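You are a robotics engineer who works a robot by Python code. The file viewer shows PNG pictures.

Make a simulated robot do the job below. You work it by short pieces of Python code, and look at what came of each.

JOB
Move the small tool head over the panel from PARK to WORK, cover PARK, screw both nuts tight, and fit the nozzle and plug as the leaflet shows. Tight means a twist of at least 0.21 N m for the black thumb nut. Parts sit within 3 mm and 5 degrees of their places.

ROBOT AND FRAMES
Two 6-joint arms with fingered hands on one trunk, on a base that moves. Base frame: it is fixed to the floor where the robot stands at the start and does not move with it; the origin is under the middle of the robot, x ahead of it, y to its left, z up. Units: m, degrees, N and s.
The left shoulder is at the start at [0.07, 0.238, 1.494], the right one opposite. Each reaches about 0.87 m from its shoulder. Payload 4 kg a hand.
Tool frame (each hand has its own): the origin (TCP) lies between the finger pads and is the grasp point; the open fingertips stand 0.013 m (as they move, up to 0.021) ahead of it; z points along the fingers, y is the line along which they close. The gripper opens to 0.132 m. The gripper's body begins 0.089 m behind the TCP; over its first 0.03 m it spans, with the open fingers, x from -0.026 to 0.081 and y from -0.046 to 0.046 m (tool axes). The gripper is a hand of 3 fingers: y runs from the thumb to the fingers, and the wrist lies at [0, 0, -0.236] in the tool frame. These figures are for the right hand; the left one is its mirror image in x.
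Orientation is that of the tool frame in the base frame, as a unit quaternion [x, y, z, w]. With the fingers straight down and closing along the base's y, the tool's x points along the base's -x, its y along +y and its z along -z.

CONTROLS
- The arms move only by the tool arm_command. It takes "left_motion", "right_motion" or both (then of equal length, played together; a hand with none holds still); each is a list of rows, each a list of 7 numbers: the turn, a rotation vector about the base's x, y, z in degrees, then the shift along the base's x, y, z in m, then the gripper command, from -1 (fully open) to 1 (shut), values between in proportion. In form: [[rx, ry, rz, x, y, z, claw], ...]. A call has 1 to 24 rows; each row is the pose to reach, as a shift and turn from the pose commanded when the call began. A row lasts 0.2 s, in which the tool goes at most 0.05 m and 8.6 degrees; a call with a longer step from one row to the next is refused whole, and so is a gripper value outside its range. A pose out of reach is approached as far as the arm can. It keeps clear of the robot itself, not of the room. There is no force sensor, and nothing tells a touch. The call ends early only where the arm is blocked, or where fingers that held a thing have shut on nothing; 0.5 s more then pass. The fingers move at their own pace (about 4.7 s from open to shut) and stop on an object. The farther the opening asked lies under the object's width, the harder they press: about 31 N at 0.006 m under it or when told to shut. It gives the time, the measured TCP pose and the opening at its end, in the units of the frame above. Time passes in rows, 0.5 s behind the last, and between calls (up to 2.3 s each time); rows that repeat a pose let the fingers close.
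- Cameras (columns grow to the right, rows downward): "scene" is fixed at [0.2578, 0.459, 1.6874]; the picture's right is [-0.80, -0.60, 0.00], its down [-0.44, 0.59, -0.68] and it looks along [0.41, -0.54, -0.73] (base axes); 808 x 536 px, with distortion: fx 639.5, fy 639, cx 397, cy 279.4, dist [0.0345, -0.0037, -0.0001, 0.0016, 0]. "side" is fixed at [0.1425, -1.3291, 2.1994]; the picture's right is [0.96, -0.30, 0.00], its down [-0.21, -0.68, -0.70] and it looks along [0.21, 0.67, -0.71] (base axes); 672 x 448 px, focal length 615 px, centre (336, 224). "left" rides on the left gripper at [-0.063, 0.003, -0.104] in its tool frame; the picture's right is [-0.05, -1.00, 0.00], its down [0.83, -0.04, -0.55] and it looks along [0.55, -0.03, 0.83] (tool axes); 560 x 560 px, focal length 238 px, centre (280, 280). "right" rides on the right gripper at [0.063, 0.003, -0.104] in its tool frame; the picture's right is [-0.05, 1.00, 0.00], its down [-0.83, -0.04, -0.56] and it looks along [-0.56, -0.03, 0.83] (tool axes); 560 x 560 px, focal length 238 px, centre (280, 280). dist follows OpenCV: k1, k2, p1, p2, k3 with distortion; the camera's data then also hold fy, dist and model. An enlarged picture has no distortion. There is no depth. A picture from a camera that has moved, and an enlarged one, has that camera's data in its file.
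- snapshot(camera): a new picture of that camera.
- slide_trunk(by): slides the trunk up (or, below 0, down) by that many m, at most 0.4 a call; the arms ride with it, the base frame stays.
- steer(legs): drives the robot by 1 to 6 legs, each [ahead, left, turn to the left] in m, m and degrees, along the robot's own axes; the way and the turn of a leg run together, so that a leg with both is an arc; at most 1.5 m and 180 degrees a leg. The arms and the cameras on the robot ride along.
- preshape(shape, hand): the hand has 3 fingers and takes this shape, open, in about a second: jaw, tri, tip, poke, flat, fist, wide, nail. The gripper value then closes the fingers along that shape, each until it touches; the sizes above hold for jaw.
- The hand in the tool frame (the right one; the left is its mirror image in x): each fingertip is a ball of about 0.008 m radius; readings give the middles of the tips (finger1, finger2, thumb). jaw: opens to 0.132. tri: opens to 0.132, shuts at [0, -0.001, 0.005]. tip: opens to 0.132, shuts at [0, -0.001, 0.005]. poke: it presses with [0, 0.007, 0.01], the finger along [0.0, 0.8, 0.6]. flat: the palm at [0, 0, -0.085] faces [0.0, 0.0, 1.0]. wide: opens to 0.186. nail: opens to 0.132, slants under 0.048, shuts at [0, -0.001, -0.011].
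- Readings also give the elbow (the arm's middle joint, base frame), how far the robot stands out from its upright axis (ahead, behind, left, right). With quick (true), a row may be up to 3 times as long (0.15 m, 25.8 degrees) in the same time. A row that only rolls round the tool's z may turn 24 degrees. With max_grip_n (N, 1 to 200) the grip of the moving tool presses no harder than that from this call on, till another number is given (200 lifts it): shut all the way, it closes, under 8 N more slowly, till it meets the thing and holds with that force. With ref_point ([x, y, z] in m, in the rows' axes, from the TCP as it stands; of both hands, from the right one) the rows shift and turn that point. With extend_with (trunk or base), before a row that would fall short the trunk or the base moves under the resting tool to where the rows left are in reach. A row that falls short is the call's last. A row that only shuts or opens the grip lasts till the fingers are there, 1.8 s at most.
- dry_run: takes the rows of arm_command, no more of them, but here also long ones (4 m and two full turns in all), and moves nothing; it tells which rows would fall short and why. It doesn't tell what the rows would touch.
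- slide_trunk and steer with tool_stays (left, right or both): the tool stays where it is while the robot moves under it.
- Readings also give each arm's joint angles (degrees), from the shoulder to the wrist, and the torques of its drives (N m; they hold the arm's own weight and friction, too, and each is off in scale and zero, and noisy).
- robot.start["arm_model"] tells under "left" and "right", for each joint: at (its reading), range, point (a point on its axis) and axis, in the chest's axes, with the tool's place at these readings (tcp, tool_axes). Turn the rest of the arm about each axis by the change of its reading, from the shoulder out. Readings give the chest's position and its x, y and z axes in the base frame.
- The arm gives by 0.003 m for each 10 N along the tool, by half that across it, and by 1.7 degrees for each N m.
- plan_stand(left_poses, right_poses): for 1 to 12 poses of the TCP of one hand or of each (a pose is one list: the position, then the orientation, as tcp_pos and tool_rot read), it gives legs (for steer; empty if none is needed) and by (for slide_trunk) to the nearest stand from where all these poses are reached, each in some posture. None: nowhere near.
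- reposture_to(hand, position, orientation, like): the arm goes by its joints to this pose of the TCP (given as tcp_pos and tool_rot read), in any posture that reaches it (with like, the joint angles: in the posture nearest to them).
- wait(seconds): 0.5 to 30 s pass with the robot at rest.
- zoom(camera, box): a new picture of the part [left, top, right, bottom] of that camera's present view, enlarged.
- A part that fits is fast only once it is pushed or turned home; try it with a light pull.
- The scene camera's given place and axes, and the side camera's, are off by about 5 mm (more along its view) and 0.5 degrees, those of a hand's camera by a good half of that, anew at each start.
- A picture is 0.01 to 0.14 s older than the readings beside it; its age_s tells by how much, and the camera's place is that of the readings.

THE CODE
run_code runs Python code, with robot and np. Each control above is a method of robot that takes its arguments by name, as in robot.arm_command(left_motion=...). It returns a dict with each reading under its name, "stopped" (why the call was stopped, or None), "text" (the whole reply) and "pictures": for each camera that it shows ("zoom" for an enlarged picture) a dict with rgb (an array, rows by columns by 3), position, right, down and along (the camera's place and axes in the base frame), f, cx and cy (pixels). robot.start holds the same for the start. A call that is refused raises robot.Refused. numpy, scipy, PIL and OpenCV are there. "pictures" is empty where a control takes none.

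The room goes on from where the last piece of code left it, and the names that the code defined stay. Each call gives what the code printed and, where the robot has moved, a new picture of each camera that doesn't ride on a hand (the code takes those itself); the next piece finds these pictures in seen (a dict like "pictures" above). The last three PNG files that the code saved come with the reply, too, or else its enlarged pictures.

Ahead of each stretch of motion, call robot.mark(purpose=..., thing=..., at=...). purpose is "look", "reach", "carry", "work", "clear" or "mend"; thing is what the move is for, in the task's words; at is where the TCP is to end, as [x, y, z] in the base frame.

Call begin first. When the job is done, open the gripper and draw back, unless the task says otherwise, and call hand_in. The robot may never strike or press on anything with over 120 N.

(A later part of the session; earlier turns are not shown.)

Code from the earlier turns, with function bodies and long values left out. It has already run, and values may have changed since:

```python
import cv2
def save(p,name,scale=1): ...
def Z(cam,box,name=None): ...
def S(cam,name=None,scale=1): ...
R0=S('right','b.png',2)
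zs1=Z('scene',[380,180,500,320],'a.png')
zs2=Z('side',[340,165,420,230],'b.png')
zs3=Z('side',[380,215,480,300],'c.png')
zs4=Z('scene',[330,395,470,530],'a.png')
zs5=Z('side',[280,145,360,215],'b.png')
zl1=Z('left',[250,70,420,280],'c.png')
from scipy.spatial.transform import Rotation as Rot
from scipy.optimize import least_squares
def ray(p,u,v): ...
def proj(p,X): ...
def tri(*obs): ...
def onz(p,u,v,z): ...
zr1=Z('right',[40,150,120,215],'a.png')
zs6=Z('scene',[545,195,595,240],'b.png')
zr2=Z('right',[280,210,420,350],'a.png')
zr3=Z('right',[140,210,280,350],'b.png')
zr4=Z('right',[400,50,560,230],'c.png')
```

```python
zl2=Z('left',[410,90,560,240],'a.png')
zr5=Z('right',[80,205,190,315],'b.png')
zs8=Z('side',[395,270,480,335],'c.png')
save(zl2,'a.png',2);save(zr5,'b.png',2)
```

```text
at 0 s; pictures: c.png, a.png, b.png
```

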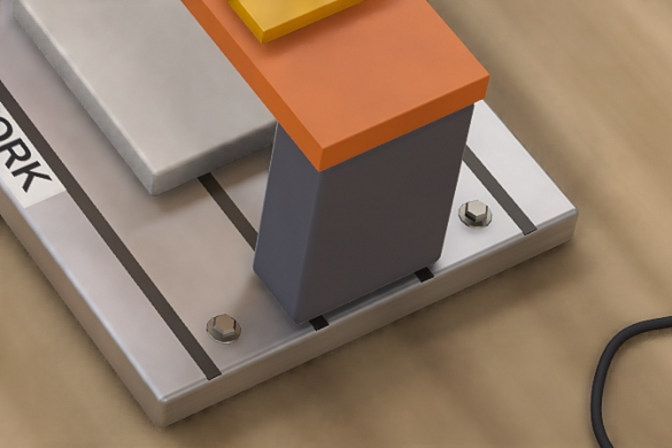

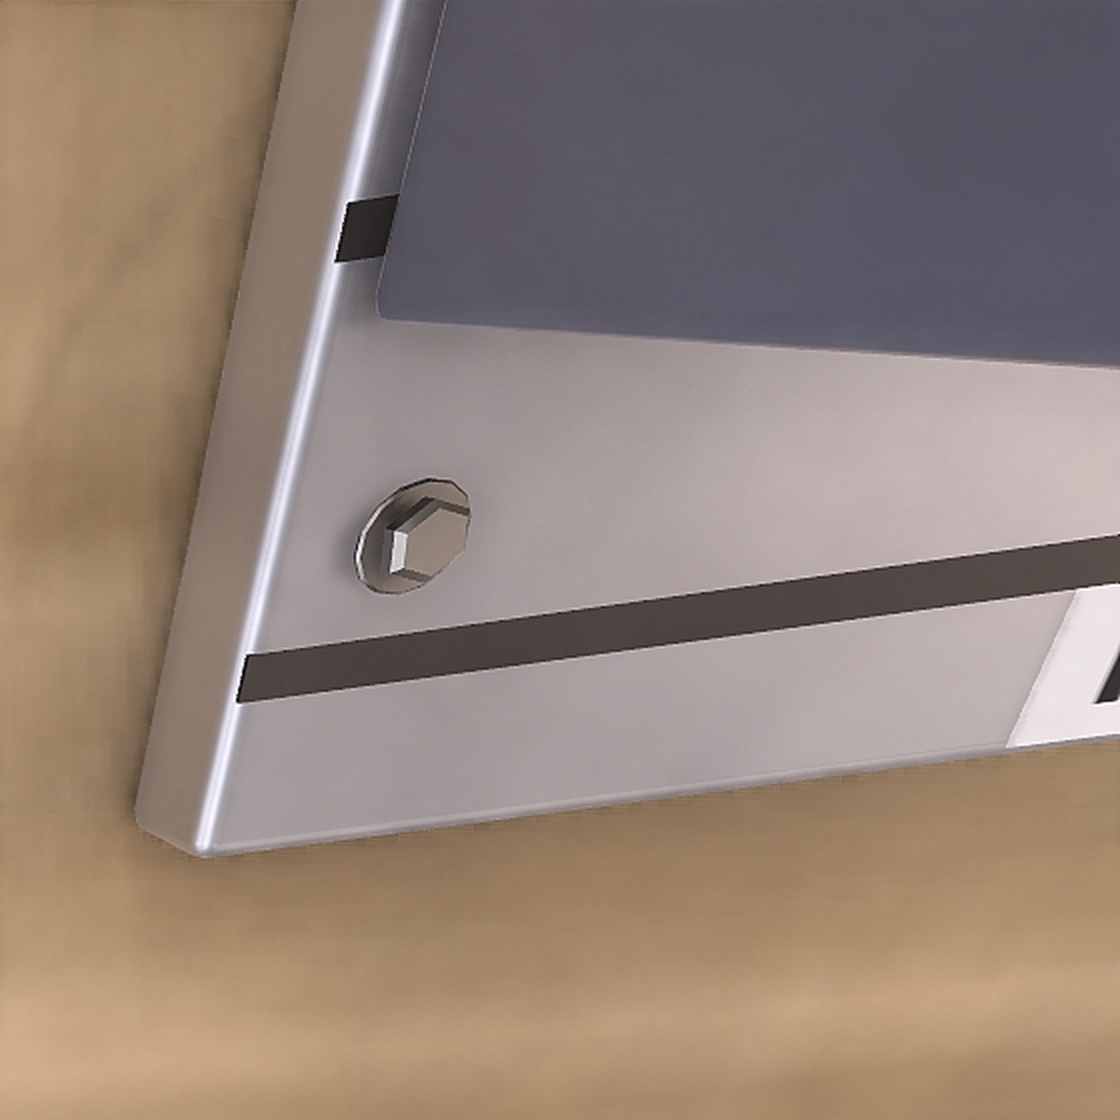

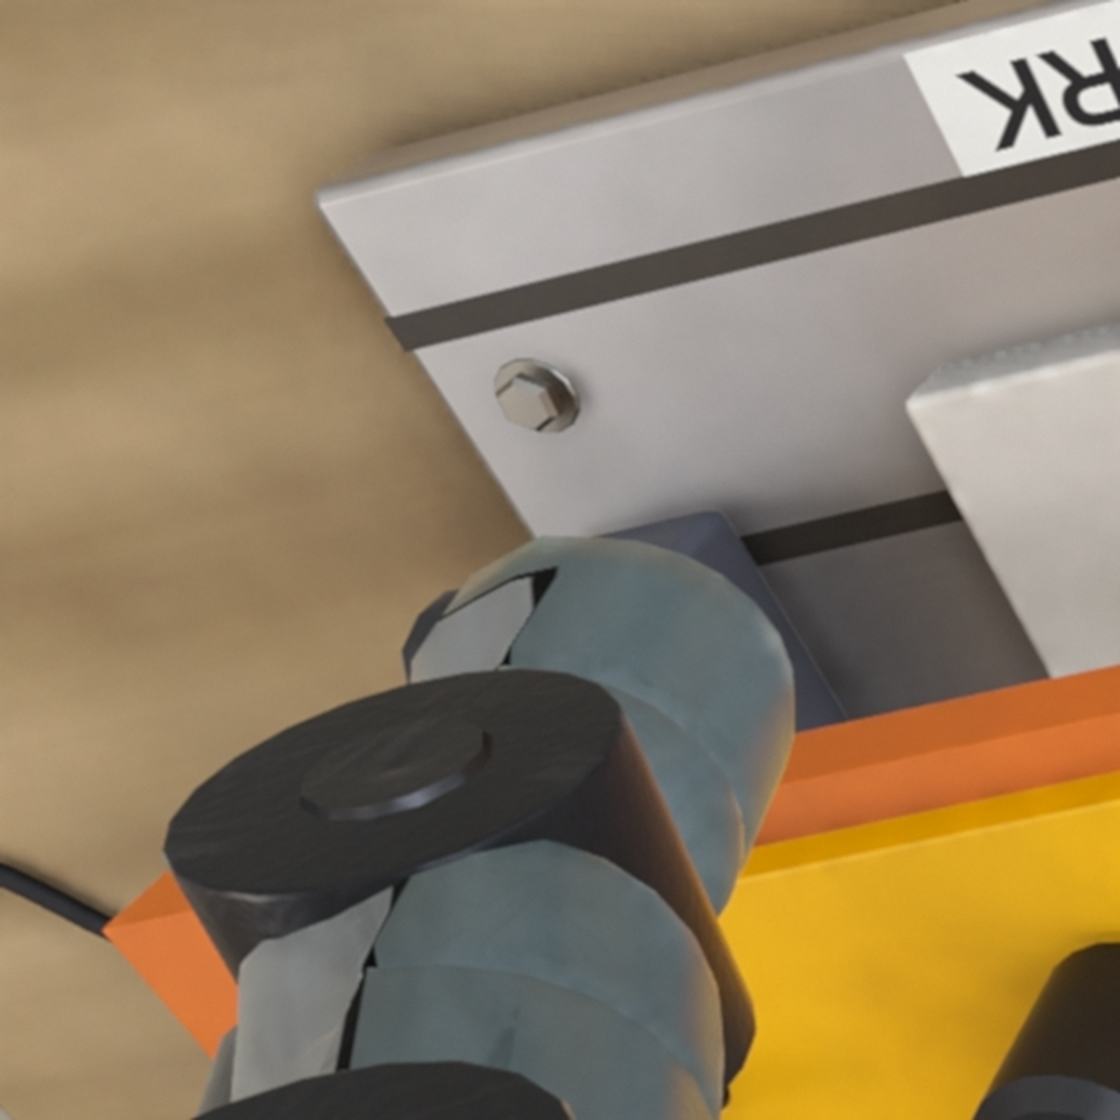

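```python
OBS=[]  # (cam, poseid, pic, name, u, v, sigma)
def add(cam,pid,p,sc,sig=1.0,**pts):
    for k,(u,v) in pts.items(): OBS.append((cam,pid,p,k,u/sc,v/sc,sig))
add('scene',None,zs1,1,head0=(310.5,155),hold0=(426,321),sW1=(456,75.5),boltW=(686.5,105.5),cvFL=(501,157),cvBL=(377,116),hpFR0=(452,225),slotWa=(728,103.5),slotWb=(717.5,100))
add('side',None,zs2,1,head0=(334,69.5),hold0=(218,228),sP2=(406,304),boltP=(61,312),hpFR0=(363,384),hpBR0=(486,337),hpFL0=(167,144),beamFL=(94,102),sW1=(521,440))
add('side',None,zs3,1,sW1=(214,73),sW2=(357.5,242),knob0=(284,141),cvFL=(145,101),cvBL=(241,63),cvFR=(319,313),cvBR=(419,270),beamFR=(363,401),beamBR=(493,347))
add('side',None,zs8,1,boltW=(224,323),beamFR=(321,149),beamBR=(490,76),slotWa=(208,379),slotWb=(221,373.5))
add('scene',None,zs4,1,nutA=(316,346.5),nutB=(495,271),pegA=(440.5,381),pegB=(521,223),tip0=(251,193))
add('side',None,zs5,1,nutA=(261,220.5),nutB=(230,308),pegA=(196,268),pegB=(253.5,346),tip0=(384,250),hex0=(386,57),boltP=(464.5,419),beamFL=(495,222))
add('left','L0',zl1,1,nutA=(159,393.5),nutB=(297,477),pegA=(194,480),pegB=(351,463),hex0=(388,311))
add('left','L0',zl2,2,boltP=(436,545),slotPa=(238,702),slotPb=(247,655))
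add('right','R0',zr2,2,head0=(880,949),hold0=(683,268),sP2=(218,645),hpFR0=(60,442),hpBR0=(139,746))
add('right','R0',zr3,2,sW1=(774,752),knob0=(360,877),cvFL=(836,499),cvBL=(944,789))
add('right','R0',zr4,2,nutB=(961,243),pegB=(795,286),boltP=(252,780),slotPa=(328,677),slotPb=(326,705),beamFL=(626,1016),tip0=(844,739))
add('right','R0',zr5,2,boltW=(523,405),slotWa=(384,319),slotWb=(404,351),beamFR=(104,931))
add('right','R0',zr1,1,plugtip0=(355,273))
add('scene',None,zs6,1,sig=2,plugtip0=(342,360))
LEVEL=[['boltW','boltP'],['beamFL','beamFR','beamBR'],['sW1','sW2','sP2'],['cvFL','cvBL','cvFR','cvBR'],['hpFR0','hpBR0','hpFL0'],['nutA','nutB'],['pegA','pegB'],['slotWa','slotWb','slotPa','slotPb']]
CORR={c:np.zeros(6) for c in ('scene','side','left','right')}
PC={}
def cpic(p,c,pc=None):
    A=np.stack([p['right'],p['down'],p['along']],1).astype(float)
    U,_,Vt=np.linalg.svd(A);A=U@Vt
    pos=np.array(p['position'])+A@c[3:]
    A2=A@Rot.from_rotvec(c[:3]).as_matrix()
    if pc is not None:
        A2=Rot.from_rotvec(pc[:3]).as_matrix()@A2; pos=pos+pc[3:]
    q={k:v for k,v in p.items()}; q.update(position=pos,right=A2[:,0],down=A2[:,1],along=A2[:,2]); return q
def C(cam,p,pid=None): return cpic(p,CORR[cam],PC.get(pid))
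PT={}
EXTRA=[]
def BA(verbose=True):
    names=sorted({o[3] for o in OBS}); cams=list(CORR); pids=sorted({o[1] for o in OBS if o[1]})
    lev={n:g for g in LEVEL for n in g}
    X0=[]
    for n in names:
        ob=[(C(o[0],o[2]),o[4],o[5]) for o in OBS if o[3]==n]
        if n in PT: X0.append(PT[n])
        elif len({(o[0],o[1]) for o in OBS if o[3]==n})>1: X0.append(tri(*ob)[0])
        else: X0.append(onz(*ob[0],0.96))
    x0=np.concatenate([np.concatenate([CORR[c] for c in cams]),np.zeros(6*len(pids)),np.ravel(X0)])
    groups={}
    for o in OBS: groups.setdefault(id(o[2]),[]).append(o)
    def unpack(x):
        cc={c:x[6*i:6*i+6] for i,c in enumerate(cams)}; k=24
        pc={c:x[k+6*i:k+6*i+6] for i,c in enumerate(pids)}; k+=6*len(pids)
        return cc,pc,dict(zip(names,x[k:].reshape(-1,3)))
    def res(x,rep=False):
        cc,pc,P=unpack(x); r=[]
        for g in groups.values():
            q=cpic(g[0][2],cc[g[0][0]],pc.get(g[0][1]))
            e=(proj(q,np.array([P[o[3]] for o in g]))-np.array([o[4:6] for o in g]))/np.array([[o[6]] for o in g])
            r.append(e.ravel())
            if rep:
                for o,ee in zip(g,e):
                    if np.abs(ee).max()>2: print('  big',o[0],o[1],o[3],ee)
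        for c in cams:
            s=(1 if c in('scene','side') else .55)
            r.append(cc[c][:3]/np.radians(.4*s)); r.append(cc[c][3:]/(.004*s))
        for c in pids: r.append(pc[c][:3]/np.radians(.08)); r.append(pc[c][3:]/.0004)
        for g in LEVEL:
            z=np.array([P[n][2] for n in g if n in P]); r.append((z-z.mean())/.0002)
        for f in EXTRA: r.append(np.atleast_1d(f(P,cc,pc)))
        return np.concatenate(r)
    s=least_squares(res,x0,x_scale=0.001,loss='soft_l1',f_scale=2)
    cc,pc,P=unpack(s.x); CORR.update(cc); PC.update(pc); PT.update(P)
    res(s.x,True)
    cov=np.linalg.pinv(s.jac.T@s.jac); sd=np.sqrt(np.diag(cov)); _,_,SD=unpack(sd)
    if verbose:
        print('cost',s.cost,len(s.fun),len(x0))
        for c in cams: print(c,np.degrees(cc[c][:3]),cc[c][3:]*1000)
        for n in names:
            if verbose is True or n in verbose: print(n,P[n],(SD[n]*1000).round(1))
BA()
```

```text
cost 14.281480841871613 209 123
scene [-0.1054  0.0637 -0.1846] [2.1017 1.5439 2.5544]
side [-0.0281  0.0711 -0.022 ] [ 1.0052  2.0654 -0.7055]
left [ 0.0127 -0.0264 -0.0413] [ 0.1013 -2.1195 -1.6186]
right [ 0.123  -0.0154 -0.0028] [ 1.0284 -1.3947 -2.238 ]
beamBR [ 0.7538 -0.4559  0.9536] [2.2 1.9 2. ]
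beamFL [0.59   0.0112 0.9536] [1.8 1.8 2. ]
beamFR [ 0.679  -0.4686  0.9536] [2.1 1.8 2. ]
boltP [ 0.5703 -0.0049  0.8433] [1.9 1.7 2.1]
boltW [ 0.6551 -0.4609  0.8432] [2.2 1.8 2.1]
cvBL [ 0.706  -0.2431  0.9607] [1.9 1.6 2. ]
cvBR [ 0.7364 -0.4041  0.9607] [2.1 1.9 2. ]
cvFL [ 0.6474 -0.2537  0.9607] [1.9 1.6 2. ]
cvFR [ 0.6774 -0.4152  0.9607] [2.1 1.8 2. ]
head0 [ 0.6516 -0.1138  1.0596] [1.7 1.6 1.9]
hex0 [0.57   0.1258 0.9704] [1.8 1.6 2. ]
hold0 [ 0.6005 -0.1231  0.9936] [1.8 1.6 1.9]
hpBR0 [ 0.696  -0.1897  0.9651] [1.9 1.6 2. ]
hpFL0 [ 0.6076 -0.0373  0.9651] [1.8 1.8 2. ]
hpFR0 [ 0.6377 -0.2006  0.9651] [1.8 1.6 2. ]
knob0 [ 0.6917 -0.3289  0.9931] [1.9 1.7 2. ]
nutA [0.5116 0.1587 0.851 ] [1.9 1.7 2.2]
nutB [0.4792 0.0989 0.851 ] [1.9 1.7 2.2]
pegA [0.4721 0.1404 0.8445] [1.9 1.7 2.2]
pegB [0.4841 0.0755 0.8445] [1.9 1.7 2.2]
plugtip0 [ 0.556  -0.4919  0.8275] [2.2 2.4 3. ]
sP2 [ 0.6635 -0.1785  0.9825] [1.8 1.6 2. ]
sW1 [ 0.6797 -0.2648  0.9824] [1.9 1.6 1.9]
sW2 [ 0.7043 -0.3946  0.9824] [2.1 1.8 2. ]
slotPa [0.5499 0.0087 0.8385] [1.9 1.7 2.1]
slotPb [0.5557 0.01   0.8385] [1.9 1.7 2.1]
slotWa [ 0.6408 -0.4807  0.8385] [2.2 1.8 2.1]
slotWb [ 0.6465 -0.4798  0.8385] [2.2 1.8 2.1]
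tip0 [0.5679 0.1248 0.8449] [1.9 1.7 2.2]
at 0 s; pictures: none, as the robot has not moved
```

```python
AM=robot.start['arm_model']
def fk(h,q,full=False):
    m=AM[h]; R=np.eye(3); t=np.zeros(3); pts=[]
    for i in range(7):
        a=np.array(m['axis'][i]); p=np.array(m['point'][i]); pts.append(R@p+t)
        if np.linalg.norm(a)<.5: continue
        Ri=Rot.from_rotvec(a/np.linalg.norm(a)*np.radians(q[i]-m['at'][i])).as_matrix()
        t=t+R@(p-Ri@p); R=R@Ri
    T=np.array(m['tool_axes']).T
    out=(R@np.array(m['tcp'])+t,R@T)
    return out+(np.array(pts),) if full else out
IDX=[0,1,3,4,5,6]
def ik(h,pos,R,q0=None):
    m=AM[h]; q0=np.array(m['at'] if q0 is None else q0,float); rg=np.array(m['range'])[IDX]
    def f(x):
        q=np.zeros(7);q[IDX]=x; p,Rr=fk(h,q)
        return np.concatenate([(p-pos)*1000,np.degrees(Rot.from_matrix(Rr@R.T).as_rotvec())*3])
    s=least_squares(f,np.clip(q0[IDX],rg[:,0]+.01,rg[:,1]-.01),bounds=(rg[:,0],rg[:,1]),max_nfev=60)
    q=np.zeros(7);q[IDX]=s.x
    return q,np.linalg.norm(s.fun)
def Rz(a): return Rot.from_euler('z',a,degrees=True).as_matrix()
def Ry(a): return Rot.from_euler('y',a,degrees=True).as_matrix()
def Rx(a): return Rot.from_euler('x',a,degrees=True).as_matrix()
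D0=np.diag([-1.,1,-1])
def down(yaw): return Rz(yaw)@D0
def ikw(h,pos,R,stand,q0=None,cz=1.493):
    Rc=Rz(stand[2]); c=np.array([stand[0],stand[1],cz])+Rc@[0.003,0,0]
    return ik(h,Rc.T@(np.array(pos)-c),Rc.T@R,q0)
def onaxis(p,u,v,xy):
    o,d=ray(p,u,v); t=((np.array(xy[:2])-o[:2])@d[:2])/(d[:2]@d[:2]); X=o+t*d
    return X, np.linalg.norm(X[:2]-xy[:2])
print('bit tip',onaxis(C('side',zs2),311,404,PT['head0']))
c1=C('scene',zs1)
def size(p,X,px): return px*((X-p['position'])@p['along'])/p['f']
print('head dia',size(c1,PT['head0']-[0,0,.004],378-242),'hole',size(c1,PT['head0'],33),'holder',size(c1,PT['hold0'],66),size(c1,PT['hold0'],29))
c3=C('side',zs3); print('knob',size(c3,PT['knob0'],48),'stud',size(c3,PT['sW2'],16),'hole',size(c3,PT['sW2'],21))
c4=C('scene',zs4); print('nut',size(c4,PT['nutA'],91),size(c4,PT['nutA'],25))
sc=C('scene',robot.start['pictures']['scene']); sd=C('side',robot.start['pictures']['side'])
print('table corners',onz(sd,411,417,.818),onz(sd,604,318,.818),onz(sc,619,176,.818),onz(sc,470,535,.818))
print('base front',onz(C('right',R0),340,12,.25),onz(sd,262,385,.25),onz(sd,240,312,.25))
for h in('left','right'):
  for x in (.35,.4,.45,.5,.55,.6):
    row=[]
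    for y in (.11,-.11):
        zm=None
        for z in np.arange(1.0,1.3,.01):
            q,e=ikw(h,[x,y,z],down(0),(0,0,0))
            if e<.5: zm=z
            elif zm: break
        row.append(zm)
    print(h,x,row)
  break
```

```text
bit tip (array([ 0.6515, -0.1138,  0.8651]), np.float64(7.789274770673682e-05))
head dia 0.051568753300694235 hole 0.012473576220245934 holder 0.025823501255886755 0.011346689945768422
knob 0.024341547494520884 stud 0.007947494748769714 hole 0.010431086857760249
nut 0.031109205264413853 0.00854648496275106
table corners [ 0.5266 -0.71    0.818 ] [ 1.1412 -0.5964  0.818 ] [ 0.5387 -0.714   0.818 ] [0.3773 0.131  0.818 ]
base front [ 0.2514 -0.0237  0.25  ] [ 0.2276 -0.1858  0.25  ] [0.2144 0.1503 0.25  ]
left 0.35 [None, None]
left 0.4 [None, None]
left 0.45 [np.float64(1.0), None]
left 0.5 [np.float64(1.1), None]
left 0.55 [np.float64(1.12), None]
left 0.6 [np.float64(1.1600000000000001), None]
at 0 s; pictures: none, as the robot has not moved
```

```python
import time
t=time.time()
for z in (0.84,0.98,1.04,1.16):
    print('z',z)
    ys=np.arange(-.05,.66,.05); print('     ',' '.join('%4.2f'%y for y in ys))
    for x in np.arange(.25,.72,.05):
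        row=[]
        for y in ys:
            q,e=ikw('left',[x,y,z],down(0),(0,0,0))
            row.append('%4d'%q[5] if e<.5 else '   .')
        print('%4.2f '%x,' '.join(row))
print(time.time()-t)
```

```text
z 0.84
      -0.05 0.00 0.05 0.10 0.15 0.20 0.25 0.30 0.35 0.40 0.45 0.50 0.55 0.60 0.65
0.25     .    .    .    .  -71  -73  -73  -72  -69  -66  -62  -58  -56  -55  -54
0.30     .    .    .  -71  -74  -76  -76  -75  -73  -69  -66  -63  -61  -59  -56
0.35     .    .    .  -73  -76  -77  -77  -76  -74  -72  -69  -66  -63  -60    .
0.40     .    .    .  -74  -76  -77  -77  -76  -75  -73  -70  -67  -63    .    .
0.45     .    .  -69  -72  -74  -75  -75  -75  -73  -71  -68  -63    .    .    .
0.50     .    .  -63  -67  -70  -71  -71  -70  -69  -65  -58    .    .    .    .
0.55     .    .    .    .    .  -57  -58    .    .    .    .    .    .    .    .
0.60     .    .    .    .    .    .    .    .    .    .    .    .    .    .    .
0.65     .    .    .    .    .    .    .    .    .    .    .    .    .    .    .
0.70     .    .    .    .    .    .    .    .    .    .    .    .    .    .    .
z 0.98
      -0.05 0.00 0.05 0.10 0.15 0.20 0.25 0.30 0.35 0.40 0.45 0.50 0.55 0.60 0.65
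0.25     .    .    .    .    .  -96  -97  -92  -82  -68  -49    .    .    .    .
0.30     .    .    .    .    . -100 -101  -97  -90  -81  -71  -62  -57  -57  -61
0.35     .    .    .    .  -98 -102 -103 -100  -95  -89  -82  -76  -73  -72  -72
0.40     .    .    .    . -100 -102 -103 -101  -98  -93  -89  -84  -81  -79  -78
0.45     .    .    .    .  -99 -101 -102 -101  -98  -95  -91  -88  -85  -82  -76
0.50     .    .    .  -95  -97  -99  -99  -98  -96  -94  -91  -88  -84  -77    .
0.55     .    .  -89  -91  -93  -95  -95  -94  -93  -90  -87  -82  -73    .    .
0.60     .    .  -79  -84  -86  -87  -88  -87  -85  -82  -74    .    .    .    .
0.65     .    .    .    .    .    .    .    .    .    .    .    .    .    .    .
0.70     .    .    .    .    .    .    .    .    .    .    .    .    .    .    .
z 1.04
      -0.05 0.00 0.05 0.10 0.15 0.20 0.25 0.30 0.35 0.40 0.45 0.50 0.55 0.60 0.65
0.25     .    .    .    .    . -105 -109  -99  -76    .    .    .    .    .    .
0.30     .    .    .    .    . -110 -112 -106  -93  -74    .    .    .    .    .
0.35     .    .    .    .    . -113 -114 -110 -102  -91  -81  -71  -66  -66  -71
0.40     .    .    .    . -109 -113 -114 -111 -106 -100  -93  -88  -84  -83  -83
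0.45     .    .    .    . -109 -112 -112 -111 -107 -103  -99  -95  -92  -89  -86
0.50     .    .    . -105 -107 -109 -109 -108 -106 -103 -100  -96  -93  -89  -80
0.55     .    .    . -102 -104 -105 -105 -104 -103 -100  -97  -93  -88    .    .
0.60     .    .  -92  -95  -97  -99  -99  -98  -97  -94  -90  -83    .    .    .
0.65     .    .    .  -80  -86  -88  -88  -87  -84    .    .    .    .    .    .
0.70     .    .    .    .    .    .    .    .    .    .    .    .    .    .    .
z 1.16
      -0.05 0.00 0.05 0.10 0.15 0.20 0.25 0.30 0.35 0.40 0.45 0.50 0.55 0.60 0.65
0.25     .    .    .    .    .    .    .    .    .    .    .    .    .    .    .
0.30     .    .    .    .    .    .    .    .    .    .    .    .    .    .    .
0.35     .    .    .    .    .    .    .    . -108    .    .    .    .    .    .
0.40     .    .    .    .    .    .    .    .    . -109  -97  -84    .  -78  -87
0.45     .    .    .    .    .    .    .    .    .    . -112 -106 -103 -101 -100
0.50     .    .    .    .    .    .    .    .    .    .    . -112 -108 -105 -101
0.55     .    .    .    .    .    .    .    .    .    . -114 -111 -107 -101    .
0.60     .    . -111 -114    .    .    .    .    . -112 -109 -105  -98    .    .
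0.65     .  -92 -100 -104 -107 -108 -108 -107 -106 -102  -97    .    .    .    .
0.70     .    .    .    .    .    .  -86    .    .    .    .    .    .    .    .
9.178487539291382
at 0 s; pictures: none, as the robot has not moved
```

```python
TH=10.55
eA=Rz(TH)@[1,0,0]; eS=Rz(TH)@[0,1,0]; ez=np.array([0,0,1.])
CEN=(PT['head0']+(PT['sW1']+PT['sW2'])/2)/2*[1,1,0]
def W(a,s,z): return CEN+a*eA+s*eS+z*ez
def ST(X): d=np.array(X)-CEN; return np.array([d@eA,d@eS,d[2]])
for n in PT: print(n,ST(PT[n]))
print('leaflet',[tri((sc,*a),(sd,*b)) for a,b in (((24,332),(400,70)),((233,143),(477,139)))],onz(sc,182,482,.818),onz(sd,428,217,.818))
print('box',tri((sc,403,147),(sd,527,301)))
keys=[W(0,-.11,.98),W(0,-.11,1.15),W(0,.11,.98),W(0,.11,1.15),W(0,0,1.15),W(0,-.176,.985),W(-.16,-.05,.85),W(-.131,.351,.85),W(-.088,.403,.85),W(-.037,.36,.96),W(-.052,-.11,1.06)]
def margin(stand,keys,yaw=TH):
    out=[]
    for k in keys:
        q,e=ikw('right',k,down(yaw),stand,[20,20,0,60,20,-90,-90])
        m=min(q[1]+23,q[5]+115,(q[3]-15)/2) if e<.5 else -e
        out.append(m)
    return np.array(out)
res=[]
for hd in (20,30,40,50,60):
  best=None
  for a in (-.58,-.54,-.50,-.46,-.42):
    for s in (-.05,0,.05,.1,.15,.2):
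        sh=W(a,s,0); c=sh-Rz(TH+hd)@[.069,-.238,0]
        m=margin((c[0],c[1],TH+hd),keys)
        res.append((m.min(),hd,a,s,c[:2],m.round(0)))
  r=sorted([x for x in res if x[1]==hd],key=lambda x:-x[0])
  for x in r[:3]: print(x)
```

```text
beamBR [ 0.0377 -0.2452  0.9536]
beamFL [-0.0378  0.244   0.9536]
beamFR [-0.0381 -0.244   0.9536]
boltP [-0.0601  0.2318  0.8433]
boltW [-0.0602 -0.232   0.8432]
cvBL [ 0.0297 -0.0272  0.9607]
cvBR [ 0.0301 -0.1911  0.9607]
cvFL [-0.0299 -0.0269  0.9607]
cvFR [-0.03   -0.1912  0.9607]
head0 [-0.0001  0.1098  1.0596]
hex0 [-0.0365  0.3603  0.9704]
hold0 [-0.0521  0.1101  0.9936]
hpBR0 [0.0297 0.0271 0.9651]
hpFL0 [-0.0293  0.1931  0.9651]
hpFR0 [-0.0296  0.027   0.9651]
knob0 [-0.0001 -0.109   0.9931]
nutA [-0.0878  0.4033  0.851 ]
nutB [-0.1307  0.3505  0.851 ]
pegA [-0.13    0.3926  0.8445]
pegB [-0.1301  0.3266  0.8445]
plugtip0 [-0.1633 -0.2444  0.8275]
sP2 [-0.0003  0.044   0.9825]
sW1 [-0.0001 -0.0438  0.9824]
sW2 [ 0.0003 -0.1759  0.9824]
slotPa [-0.0777  0.2489  0.8385]
slotPb [-0.0717  0.2491  0.8385]
slotWa [-0.0779 -0.2489  0.8385]
slotWb [-0.0721 -0.2491  0.8385]
tip0 [-0.0387  0.3597  0.8449]
leaflet [(array([0.8905, 0.3463, 1.0833]), array([1.5341, 1.5341])), (array([ 0.9751, -0.0661,  1.0801]), array([1.9117, 1.9117]))] [0.7436 0.3145 0.818 ] [ 0.8366 -0.0915  0.818 ]
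box (array([ 0.9564, -0.495 ,  0.8386]), array([0.3164, 0.3164]))
(np.float64(-2.5332411096114167), 20, -0.46, 0.15, array([0.0117, 0.0114]), array([19., 23., 22., -3., 12.,  9., 29., 14., 12., 17., 33.]))
(np.float64(-9.629184023628033), 20, -0.46, 0.2, array([0.0026, 0.0605]), array([ 12.,  25.,  25.,   4.,  18., -10.,  26.,  19.,  16.,  21.,  29.]))
(np.float64(-10.430750984576097), 20, -0.5, 0.1, array([-0.0184, -0.0451]), array([ 15.,  12.,  24.,  -8.,   4.,   5.,  28.,  12., -10.,  14.,  27.]))
(np.float64(-10.483964384972916), 30, -0.5, 0.1, array([-0.0452, -0.079 ]), array([ 15.,  26.,  24.,   2.,  13.,   5.,  28.,  17., -10.,  15.,  31.]))
(np.float64(-11.20444478418751), 30, -0.46, 0.05, array([ 0.0033, -0.1208]), array([ 26.,  -4.,  21.,  -7.,  12.,  22.,  34.,  13., -11.,  17.,  -6.]))
(np.float64(-11.222651750427046), 30, -0.5, 0.15, array([-0.0544, -0.0298]), array([  8.,  24.,  24.,   7.,  19., -11.,  25.,  21.,   6.,  21.,  28.]))
(np.float64(-18.995235150483854), 40, -0.5, 0.15, array([-0.0748, -0.0679]), array([  8., -15.,  24.,  20., -10., -11.,  25.,  21.,   6.,  21., -19.]))
(np.float64(-19.40592417757276), 40, -0.5, 0.1, array([-0.0657, -0.117 ]), array([ 15., -16.,  24.,  11.,  33.,   5.,  28.,  17., -11.,  15., -19.]))
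(np.float64(-27.658777674634468), 40, -0.5, 0.05, array([-0.0565, -0.1662]), array([ 19., -12.,  24.,   5.,  22.,  14.,  30.,   9., -28.,   6., -14.]))
(np.float64(-28.64458803929604), 50, -0.54, 0.1, array([-0.1185, -0.1654]), array([ -3., -14.,  16.,  20.,  -7., -17.,  23.,   8., -29.,  -1., -18.]))
(np.float64(-30.994791531224685), 50, -0.54, 0.15, array([-0.1277, -0.1162]), array([-14.,  -9.,  15.,  28., -13., -31.,  20.,  15., -14.,  11., -13.]))
(np.float64(-35.41972559980396), 50, -0.5, 0.15, array([-0.0884, -0.1089]), array([  8., -31.,  24., -14., -35., -11.,  25.,  21.,   6.,  21., -33.]))
(np.float64(-29.015256631011656), 60, -0.54, 0.1, array([-0.1248, -0.2081]), array([ -3., -25.,  16.,  -8., -29., -17.,  23.,   7., -29.,  -1., -29.]))
(np.float64(-30.965879460122903), 60, -0.54, 0.15, array([-0.1339, -0.159 ]), array([-14., -16.,  15., -20., -30., -31.,  20.,  15., -14.,  11., -21.]))
(np.float64(-45.45359127352462), 60, -0.54, 0.05, array([-0.1156, -0.2573]), array([  8., -30.,  15.,  28., -22.,  -5.,  25.,  -9., -45., -15., -33.]))
at 0 s; pictures: none, as the robot has not moved
```

```python
keys=[W(0,-.11,.98),W(0,-.11,1.16),W(0,.11,.98),W(0,.11,1.16),W(0,0,1.16),W(0,-.176,.985),W(-.16,-.0,.85),W(-.131,.351,.85),W(-.088,.403,.85),W(-.037,.36,.96),W(-.052,-.11,1.06)]
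res=[]
for hd in (22,26,30):
  for a in (-.49,-.475,-.46):
    for s in (.12,.135,.15):
        sh=W(a,s,0); c=sh-Rz(TH+hd)@[.069,-.238,0]
        m=margin((c[0],c[1],TH+hd),keys,yaw=TH)
        res.append((m.min().round(1),hd,a,s,c[:2],m.round(0)))
for x in sorted(res,key=lambda x:-x[0])[:8]: print(x)
b=max(res,key=lambda x:x[0]); stand=(b[4][0],b[4][1],TH+b[1])
for k in keys: print(ST(k),ikw('right',k,down(TH),stand,[20,20,0,60,20,-90,-90]))
```

```text
(np.float64(1.1), 26, -0.475, 0.15, array([-0.0198, -0.0112]), array([15., 28., 25.,  3., 18.,  1., 31., 20., 13., 23., 31.]))
(np.float64(1.0), 26, -0.475, 0.135, array([-0.017 , -0.0259]), array([17., 30., 24.,  1., 16.,  7., 31., 18., 11., 22., 32.]))
(np.float64(-0.8), 26, -0.49, 0.12, array([-0.029 , -0.0434]), array([16., 22., 25., -1., 11.,  5., 30., 18., -1., 20., 31.]))
(np.float64(-0.9), 30, -0.49, 0.12, array([-0.039 , -0.0575]), array([16., 28., 26.,  3., 17.,  5., 30., 20., -1., 20., -1.]))
(np.float64(-1.2), 26, -0.475, 0.12, array([-0.0143, -0.0406]), array([19., 30., 24., -1., 13., 11., 32., 17.,  8., 20., 33.]))
(np.float64(-1.5), 22, -0.46, 0.15, array([0.0059, 0.005 ]), array([19., 28., 23., -1., 14.,  9., 32., 15., 13., 19., 33.]))
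(np.float64(-1.8), 26, -0.49, 0.135, array([-0.0318, -0.0286]), array([14., 23., 25.,  1., 13., -2., 30., 19.,  6., 21., 30.]))
(np.float64(-1.8), 30, -0.49, 0.135, array([-0.0418, -0.0428]), array([14., 27., 26.,  4., 19., -2., 30., 22.,  6., 21., -2.]))
[-0.   -0.11  0.98] (array([ 14.0002,  52.0052,   0.    ,  45.9463,  51.9062, -76.1712, -98.3644]), np.float64(1.400644274139685e-13))
[-0.   -0.11  1.16] (array([ -4.6578,  80.6905,   0.    ,  71.6314,  82.5715, -82.8171, -82.2737]), np.float64(2.422550829055633e-13))
[0.   0.11 0.98] (array([ 15.6002,  32.9021,   0.    ,  71.2144,  31.525 , -89.8335, -74.0801]), np.float64(3.447681306656046e-13))
[0.   0.11 1.16] (array([  21.2215,   45.5529,    0.    ,   91.3958,   45.9615, -112.3643,  -62.9251]), np.float64(1.2737095537889652e-12))
[0.   0.   1.16] (array([  8.7828,  66.0811,   0.    ,  85.3664,  65.4933, -97.0517, -68.2722]), np.float64(5.653301443047466e-13))
[ 0.    -0.176  0.985] (array([  32.1204,   52.7046,    0.    ,   17.2459,   45.4577,  -70.688 , -117.628 ]), np.float64(5.352350404218975e-12))
[-0.16 -0.    0.85] (array([-17.5883,  40.2064,   0.    ,  76.4537,  43.9856, -62.5027, -73.8251]), np.float64(1.7394868820481713e-13))
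[-0.131  0.351  0.85 ] (array([ 12.1451,  -3.4785,   0.    ,  64.4546,  -3.484 , -76.8123, -62.4663]), np.float64(2.4817263540709027e-13))
[-0.088  0.403  0.85 ] (array([ 27.7216,  -5.6866,   0.    ,  41.2157,  -5.3646, -69.3043, -59.4374]), np.float64(2.2757355967706498e-12))
[-0.037  0.36   0.96 ] (array([ 26.3975,   0.4489,   0.    ,  64.5183,   0.4087, -91.0837, -64.1975]), np.float64(1.6815821815787724e-13))
[-0.052 -0.11   1.06 ] (array([-32.5359,  86.7246,   0.    ,  77.0637,  94.9424, -57.8253, -79.3223]), np.float64(4.947297041710588e-13))
at 0 s; pictures: none, as the robot has not moved
```

```python
keys=[W(0,-.11,.98),W(0,-.11,1.14),W(0,.11,.98),W(0,.11,1.13),W(0,0.04,1.155),W(0,-.176,.985),W(-.16,.05,.85),W(-.131,.351,.845),W(-.088,.403,.845),W(-.037,.36,.96),W(-.052,-.11,1.04)]
for stand in [(0,0,30),(0,-.01,33),(0,-.02,33),(0,-0.02,35)]:
    print(stand,ST(np.array([stand[0],stand[1],0])+Rz(stand[2])@[.069,-.238,0]))
    for k in keys:
        q,e=ikw('right',k,down(TH),stand,[20,20,0,60,20,-90,-90]); print('  ',ST(k),q.round(0),round(e,1))
qq=Rot.from_matrix(down(TH)).as_quat().tolist()
print(robot.plan_stand(right_poses=[k.tolist()+qq for k in keys])['text'])
```

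```text
(0, 0, 30) [-0.4755  0.1396  0.    ]
   [-0.   -0.11  0.98] [ 20.  45.   0.  48.  43. -80. -99.] 0.0
   [-0.   -0.11  1.14] [ 16.  62.   0.  72.  59. -97. -87.] 0.0
   [0.   0.11 0.98] [ 20.  25.   0.  71.  23. -93. -78.] 0.0
   [0.   0.11 1.13] [  25.   32.    0.   90.   32. -114.  -71.] 0.0
   [0.    0.04  1.155] [  22.   45.    0.   89.   44. -112.  -72.] 0.0
   [ 0.    -0.176  0.985] [  32.   48.    0.   26.   40.  -74. -114.] 0.0
   [-0.16  0.05  0.85] [-10.  28.   0.  81.  29. -72. -75.] 0.0
   [-0.131  0.351  0.845] [ 13. -10.   0.  61. -10. -75. -66.] 0.0
   [-0.088  0.403  0.845] [ 30. -12.   0.  35. -11. -66. -60.] 0.0
   [-0.037  0.36   0.96 ] [ 27.  -7.   0.  63.  -6. -90. -67.] 0.0
   [-0.052 -0.11   1.04 ] [ -4.  62.   0.  76.  64. -80. -83.] 0.0
(0, -0.01, 33) [-0.467   0.1376  0.    ]
   [-0.   -0.11  0.98] [ 14.  49.   0.  52.  49. -79. -96.] 0.0
   [-0.   -0.11  1.14] [  5.  70.   0.  75.  70. -90. -82.] 0.0
   [0.   0.11 0.98] [ 16.  28.   0.  74.  27. -92. -75.] 0.0
   [0.   0.11 1.13] [  21.   37.    0.   92.   37. -113.  -66.] 0.0
   [0.    0.04  1.155] [  17.   51.    0.   91.   51. -108.  -67.] 0.0
   [ 0.    -0.176  0.985] [  23.   52.    0.   34.   48.  -75. -110.] 0.0
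   [-0.16  0.05  0.85] [-14.  30.   0.  82.  32. -70. -72.] 0.0
   [-0.131  0.351  0.845] [ 12.  -8.   0.  63.  -8. -75. -64.] 0.0
   [-0.088  0.403  0.845] [ 28. -10.   0.  39.  -9. -67. -59.] 0.0
   [-0.037  0.36   0.96 ] [ 26.  -5.   0.  65.  -4. -91. -66.] 0.0
   [-0.052 -0.11   1.04 ] [-14.  70.   0.  78.  73. -72. -79.] 0.0
(0, -0.02, 33) [-0.4689  0.1277  0.    ]
   [-0.   -0.11  0.98] [ 14.  49.   0.  53.  48. -79. -95.] 0.0
   [-0.   -0.11  1.14] [  6.  69.   0.  76.  68. -91. -81.] 0.0
   [0.   0.11 0.98] [ 17.  27.   0.  73.  25. -93. -75.] 0.0
   [0.   0.11 1.13] [  22.   35.    0.   92.   35. -114.  -67.] 0.0
   [0.    0.04  1.155] [  19.   49.    0.   91.   49. -109.  -67.] 0.0
   [ 0.    -0.176  0.985] [  21.   51.    0.   37.   48.  -76. -107.] 0.0
   [-0.16  0.05  0.85] [-13.  29.   0.  83.  30. -71. -71.] 0.0
   [-0.131  0.351  0.845] [ 13.  -9.   0.  61.  -9. -75. -63.] 0.0
   [-0.088  0.403  0.845] [ 30. -10.   0.  34. -10. -66. -58.] 0.0
   [-0.037  0.36   0.96 ] [ 27.  -6.   0.  63.  -5. -90. -65.] 0.0
   [-0.052 -0.11   1.04 ] [-13.  69.   0.  79.  71. -74. -78.] 0.0
(0, -0.02, 35) [-0.4622  0.1332  0.    ]
   [-0.   -0.11  0.98] [  9.  52.   0.  55.  53. -77. -93.] 0.0
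   [-0.   -0.11  1.14] [ -6.  78.   0.  77.  80. -82. -79.] 0.0
   [0.   0.11 0.98] [ 15.  30.   0.  75.  29. -92. -73.] 0.0
   [0.   0.11 1.13] [  19.   40.    0.   93.   41. -112.  -63.] 0.0
   [0.    0.04  1.155] [  14.   55.    0.   93.   56. -105.  -63.] 0.0
   [ 0.    -0.176  0.985] [  16.   54.    0.   39.   54.  -75. -106.] 0.0
   [-0.16  0.05  0.85] [-15.  31.   0.  84.  33. -69. -69.] 0.0
   [-0.131  0.351  0.845] [ 12.  -7.   0.  64.  -7. -76. -62.] 0.0
   [-0.088  0.403  0.845] [ 28.  -9.   0.  39.  -8. -68. -58.] 0.0
   [-0.037  0.36   0.96 ] [ 25.  -4.   0.  66.  -3. -91. -64.] 0.0
   [-0.052 -0.11   1.04 ] [-23.  76.   0.  80.  81. -65. -76.] 0.0
legs: None
by: None
at 0 s; pictures: scene, side
```

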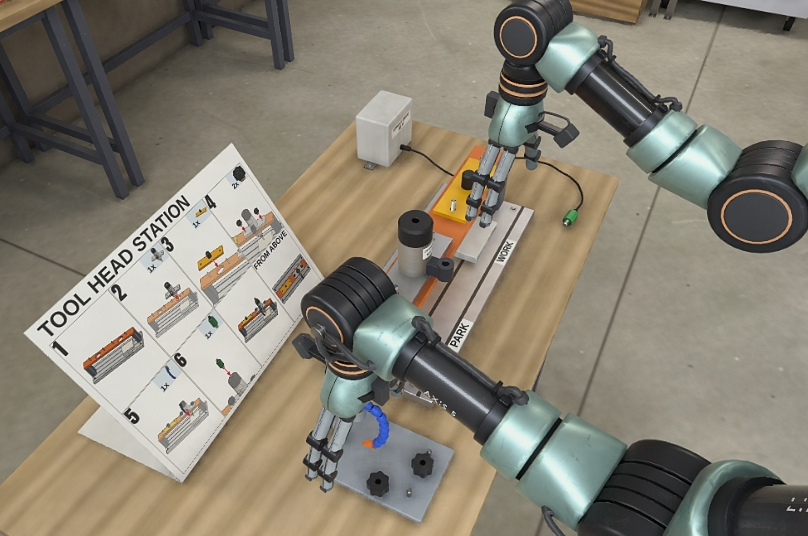

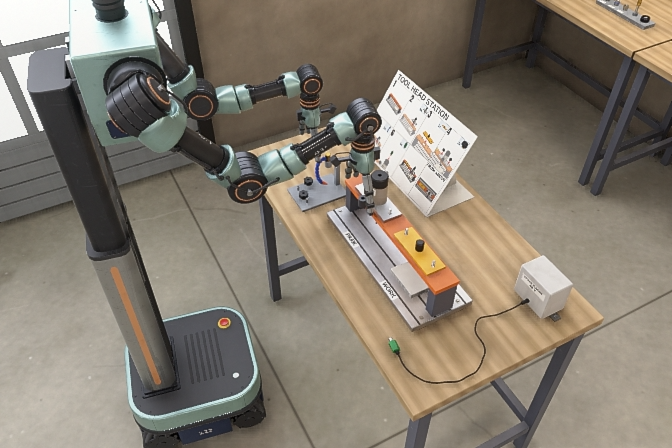

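```python
for hd in (0,5,10,20,28,32):
    print(hd,ikw('right',robot.start['right_tcp_pos'],down(0),(0,0,hd),[20,20,0,60,20,-90,-90]))
zl3=Z('left',[320,140,410,250],'a.png'); save(zl3,'a.png',2)
```

```text
0 (array([  31.5006,   -4.5951,    0.    ,   82.8918,   -4.2917, -114.5807,  -89.3756]), np.float64(1.6557000341000606e-12))
5 (array([  26.9364,    2.8654,    0.    ,   89.6213,    2.9876, -115.    ,  -84.9676]), np.float64(6.9671681604116165))
10 (array([  22.0903,   12.2253,    0.    ,   95.6137,   13.5769, -115.    ,  -78.3147]), np.float64(10.286774656979066))
20 (array([  12.8067,   32.2067,    0.    ,  103.0953,   34.6296, -113.9219,  -62.4111]), np.float64(5.227515283708544e-13))
28 (array([ -3.4819,  57.4406,   0.    , 108.8585,  57.9395, -96.8324, -46.0803]), np.float64(2.3199492200984424e-13))
32 (array([-27.1984,  89.9773,   0.    , 111.1451,  79.5663, -65.0185, -34.5443]), np.float64(0.3411978974100552))
at 0 s; pictures: a.png
```

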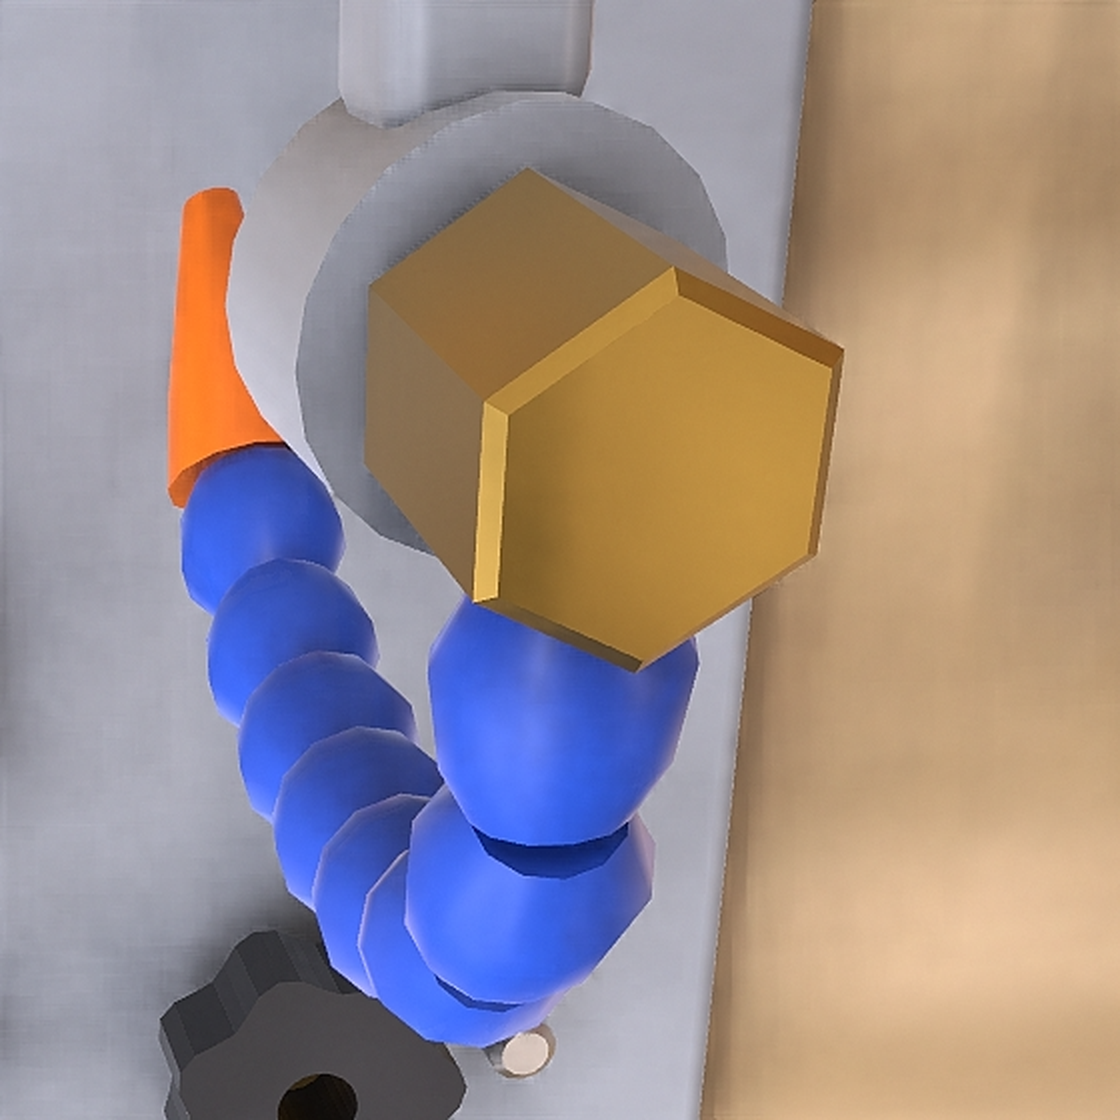

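```python
cl=C('left',zl3,'L0')
H=np.array([ST(onz(cl,u/2,v/2,PT['hex0'][2])) for u,v in [(678,294),(833,369),(810,549),(643,657),(497,597),(510,415)]])
c=H.mean(0); print(c,np.linalg.norm(H-c,axis=1),np.degrees(np.arctan2((H-c)[:,1],(H-c)[:,0])))
H=np.array([ST(onz(cl,u/2,v/2,PT['hex0'][2]-.0007)) for u,v in [(673,267),(844,350),(818,553),(638,672),(474,602),(485,402)]]);c=H.mean(0); print(c,np.linalg.norm(H-c,axis=1))
print('hex bottom',onaxis(cl,528/2,167/2,W(*H[0])))
st=robot.start
CMD={'p':np.array(st['right_tcp_pos']),'R':Rot.from_quat(st['right_tool_rot']).as_matrix(),'w':.132}
LAST=st
def tcp(r=None):
    r=r or LAST; return np.array(r['right_tcp_pos']),Rot.from_quat(r['right_tool_rot']).as_matrix()
def yawof(R): M=R@D0; return np.degrees(np.arctan2(M[1,0],M[0,0]))
def show(r=None):
    r=r or LAST; p,R=tcp(r)
    print('t',r['clock'],'stop',r['stopped'],'tcp',p,'ST',ST(p),'yaw %.2f'%yawof(R),'err mm',((p-CMD['p'])*1000).round(1),'deg',np.degrees(Rot.from_matrix(R@CMD['R'].T).as_rotvec()).round(2),'w',r['right_gripper_width'])
    print('  q',r['right_joint angles'],'tq',r['right_joint torques'],'tips',r['right_fingertips'])
def gcmd(w): return float(np.clip(1-2*w/.132,-1,1))
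def rows_of(poses):
    return [np.degrees(Rot.from_matrix(R@CMD['R'].T).as_rotvec()).tolist()+(np.array(p)-CMD['p']).tolist()+[gcmd(w)] for p,R,w in poses]
def seg(a,b,step=.04,rot=8,n=None):
    rv=Rot.from_matrix(b[1]@a[1].T).as_rotvec()
    n=n or max(1,int(np.ceil(max(np.linalg.norm(b[0]-a[0])/step,np.degrees(np.linalg.norm(rv))/rot)-1e-9)))
    return [(a[0]+(b[0]-a[0])*i/n,Rot.from_rotvec(rv*i/n).as_matrix()@a[1],b[2]) for i in range(1,n+1)]
def cur(): return (CMD['p'].copy(),CMD['R'].copy(),CMD['w'])
def run(poses,quiet=False,**kw):
    global LAST
    for i in range(0,len(poses),24):
        ch=poses[i:i+24]
        r=robot.arm_command(right_motion=rows_of(ch),**kw); LAST=r
        CMD.update(p=np.array(ch[-1][0]),R=ch[-1][1],w=ch[-1][2])
        if r['stopped']:
            print(r['text']); break
    if not quiet: show()
    return r
def curve(pts,R=None,w=None,step=.04,rot=8,n=None,rspan=(0,1),cut=.03):
    # polyline from the commanded pose with rounded corners and eased ends
    p0,R0_,w0=cur(); R=R0_ if R is None else R; w=w0 if w is None else w
    P=[p0]+[np.array(p,float) for p in pts]; Dn=[P[0]]
    for a,b,c in zip(P,P[1:],P[2:]):
        d=min(cut,np.linalg.norm(a-b)/2,np.linalg.norm(c-b)/2)
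        s=b+(a-b)/np.linalg.norm(a-b)*d; e=b+(c-b)/np.linalg.norm(c-b)*d
        Dn+=[(1-t)**2*s+2*t*(1-t)*b+t*t*e for t in np.linspace(0,1,9)]
    Dn=np.array(Dn+[P[-1]]); L=np.r_[0,np.cumsum(np.linalg.norm(np.diff(Dn,axis=0),axis=1))]
    rv=Rot.from_matrix(R@R0_.T).as_rotvec()
    n=n or max(2,int(np.ceil(1.25*max(L[-1]/step,np.degrees(np.linalg.norm(rv))/rot/(rspan[1]-rspan[0])))))
    out=[]
    for i in range(1,n+1):
        t=i/n; f=.5*t+.5*(3*t*t-2*t**3)
        g=np.clip((f-rspan[0])/(rspan[1]-rspan[0]),0,1)
        out.append((np.array([np.interp(f*L[-1],L,Dn[:,k]) for k in range(3)]),Rot.from_rotvec(rv*g).as_matrix()@R0_,w))
    return out
def dry(poses): print(robot.dry_run(right_motion=rows_of(poses[:24]))['text'])
def mark(purpose,thing,at): robot.mark(purpose=purpose,thing=thing,at=[float(x) for x in at])
P1=W(-.025,-.09,1.08); print(P1)
for hd in (0,5,10,20,28,32):
    print(hd,ikw('right',P1,down(TH),(0,0,hd),[20,20,0,60,20,-90,-90]))
dry(curve([P1],down(TH),.06))
```

```text
[-0.0369  0.3606  0.9704] [0.0083 0.0085 0.0083 0.0081 0.0085 0.0083] [  -0.222   -60.8466 -118.3654  178.9749  120.2411   60.8807]
[-0.0368  0.3607  0.9697] [0.0092 0.0094 0.0093 0.0092 0.0094 0.0093]
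hex bottom (array([0.5799, 0.1274, 0.9443]), np.float64(0.0012891108612433446))
[ 0.6637 -0.3148  1.08  ]
0 (array([  56.2605,    7.4156,    0.    ,   33.971 ,    4.1013,  -90.6193, -106.7   ]), np.float64(4.813910468739229e-13))
5 (array([  48.5187,   13.8937,    0.    ,   46.9278,    9.1867,  -96.3751, -105.0517]), np.float64(5.059910395093949e-13))
10 (array([  41.9634,   21.0756,    0.    ,   55.901 ,   15.7025,  -99.6462, -102.3534]), np.float64(5.144959647334077e-13))
20 (array([  27.7284,   37.9385,    0.    ,   68.4816,   33.536 , -100.3481,  -93.8065]), np.float64(1.957016048521231e-13))
28 (array([ 11.2039,  54.9789,   0.    ,  75.2294,  53.4975, -92.7093, -84.6206]), np.float64(1.2523301244338534e-13))
32 (array([ -1.6419,  66.1091,   0.    ,  77.7102,  66.8933, -83.6123, -79.8505]), np.float64(1.7811855798213074e-13))
every row is in reach
right fingertips at the last pose, as now bent (base frame): [[0.638, -0.244, 1.076], [0.661, -0.24, 1.076], [0.677, -0.389, 1.077]]
at 0 s; pictures: scene, side
```

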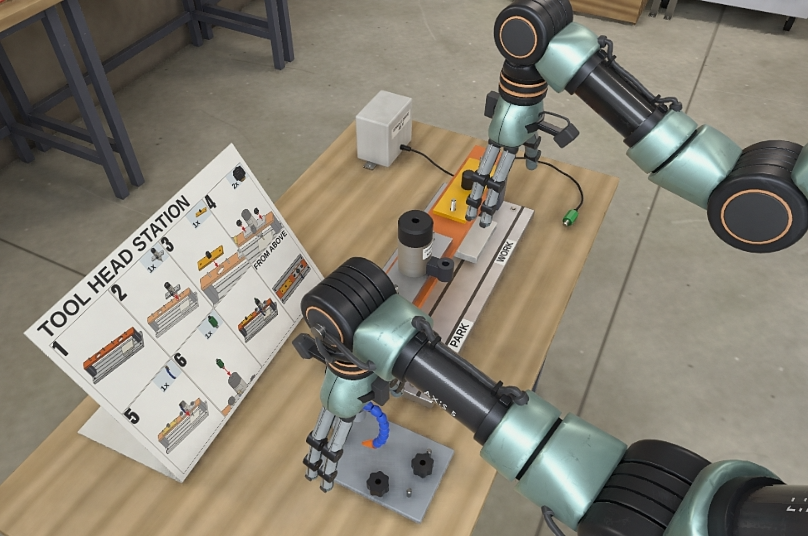

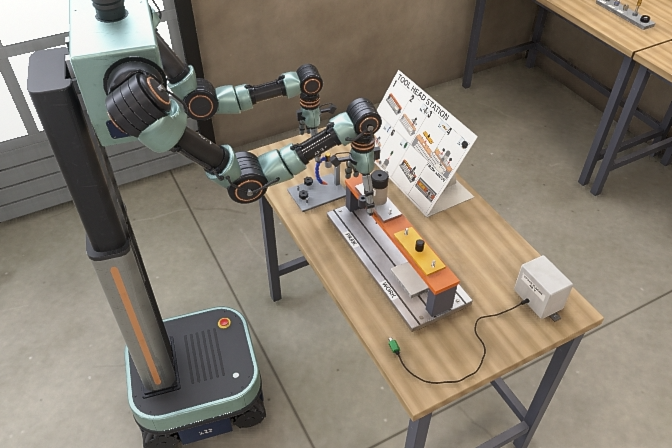

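```python
mark('reach','cover',P1)
LAST=robot.preshape(shape='tri',hand='right'); show()
run(curve([P1],down(TH),.06))
print(LAST['text'])
R1=S('right','a.png',2)
```

```text
t 0.9 stop None tcp [ 0.561  -0.2061  1.1051] ST [-0.1061  0.0357  1.1051] yaw 0.00 err mm [-0.1  0.2  0. ] deg [0. 0. 0.] w 0.1319
  q [31.0, -4.7, 0.0, 84.2, -4.4, -115.2, -89.5] tq [13.3, -1.21, 0.34, 5.31, 0.05, -0.06, 0.03] tips [[0.0116, 0.0744, 0.0054], [-0.0117, 0.0741, 0.0047], [-0.0001, -0.0752, 0.0042]]
t 3.1 stop None tcp [ 0.6641 -0.3144  1.0792] ST [-0.0245 -0.0897  1.0792] yaw 10.44 err mm [ 0.4  0.4 -0.8] deg [ 0.22  0.14 -0.11] w 0.0598
  q [54.1, 7.6, 0.0, 38.8, 4.6, -93.0, -106.4] tq [17.22, 0.88, -0.01, 5.5, 0.17, -0.13, 0.08] tips [[0.0124, 0.038, 0.0055], [-0.0124, 0.0382, 0.005], [0.0005, -0.0391, 0.0036]]
clock: 3.1
left_tcp_pos: [0.5281, 0.1693, 0.9868]
left_tool_rot: [0.0, 1.0, 0.0, -0.001]
left_gripper_width: 0.132
left_shape: jaw
left_fingertips: [[-0.0121, 0.0741, 0.005], [0.0122, 0.0734, 0.0056], [-0.0003, -0.075, 0.0042]]
left_joint angles: [20.5, -9.3, 0.0, 77.6, -8.8, -98.2, 92.0]
left_joint torques: [11.98, -2.13, 0.23, 6.74, -0.01, 0.08, -0.02]
left_elbow: [0.2099, 0.1861, 1.21]
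right_tcp_pos: [0.6641, -0.3144, 1.0792]
right_tool_rot: [-0.091, 0.996, 0.002, -0.001]
right_gripper_width: 0.0598
right_shape: tri
right_fingertips: [[0.0124, 0.038, 0.0055], [-0.0124, 0.0382, 0.005], [0.0005, -0.0391, 0.0036]]
right_joint angles: [54.1, 7.6, 0.0, 38.8, 4.6, -93.0, -106.4]
right_joint torques: [17.22, 0.88, -0.01, 5.5, 0.17, -0.13, 0.08]
right_elbow: [0.3467, -0.2771, 1.332]
right joints allow a turn about the tool's z of: [270.0, -60.0]
trunk travel left (down, up): [-0.94, 0.0]
robot x, y, heading: [0.0022, -0.0001, 0.2]
stands out: [0.704, 0.235, 0.3, 0.389]
chest position: [0.0054, -0.0014, 1.493]
chest axes: [[1.0, 0.0, -0.0032], [0.0, 1.0, 0.0004], [0.0032, -0.0004, 1.0]]
at 3 s; pictures: scene, side, a.png
```

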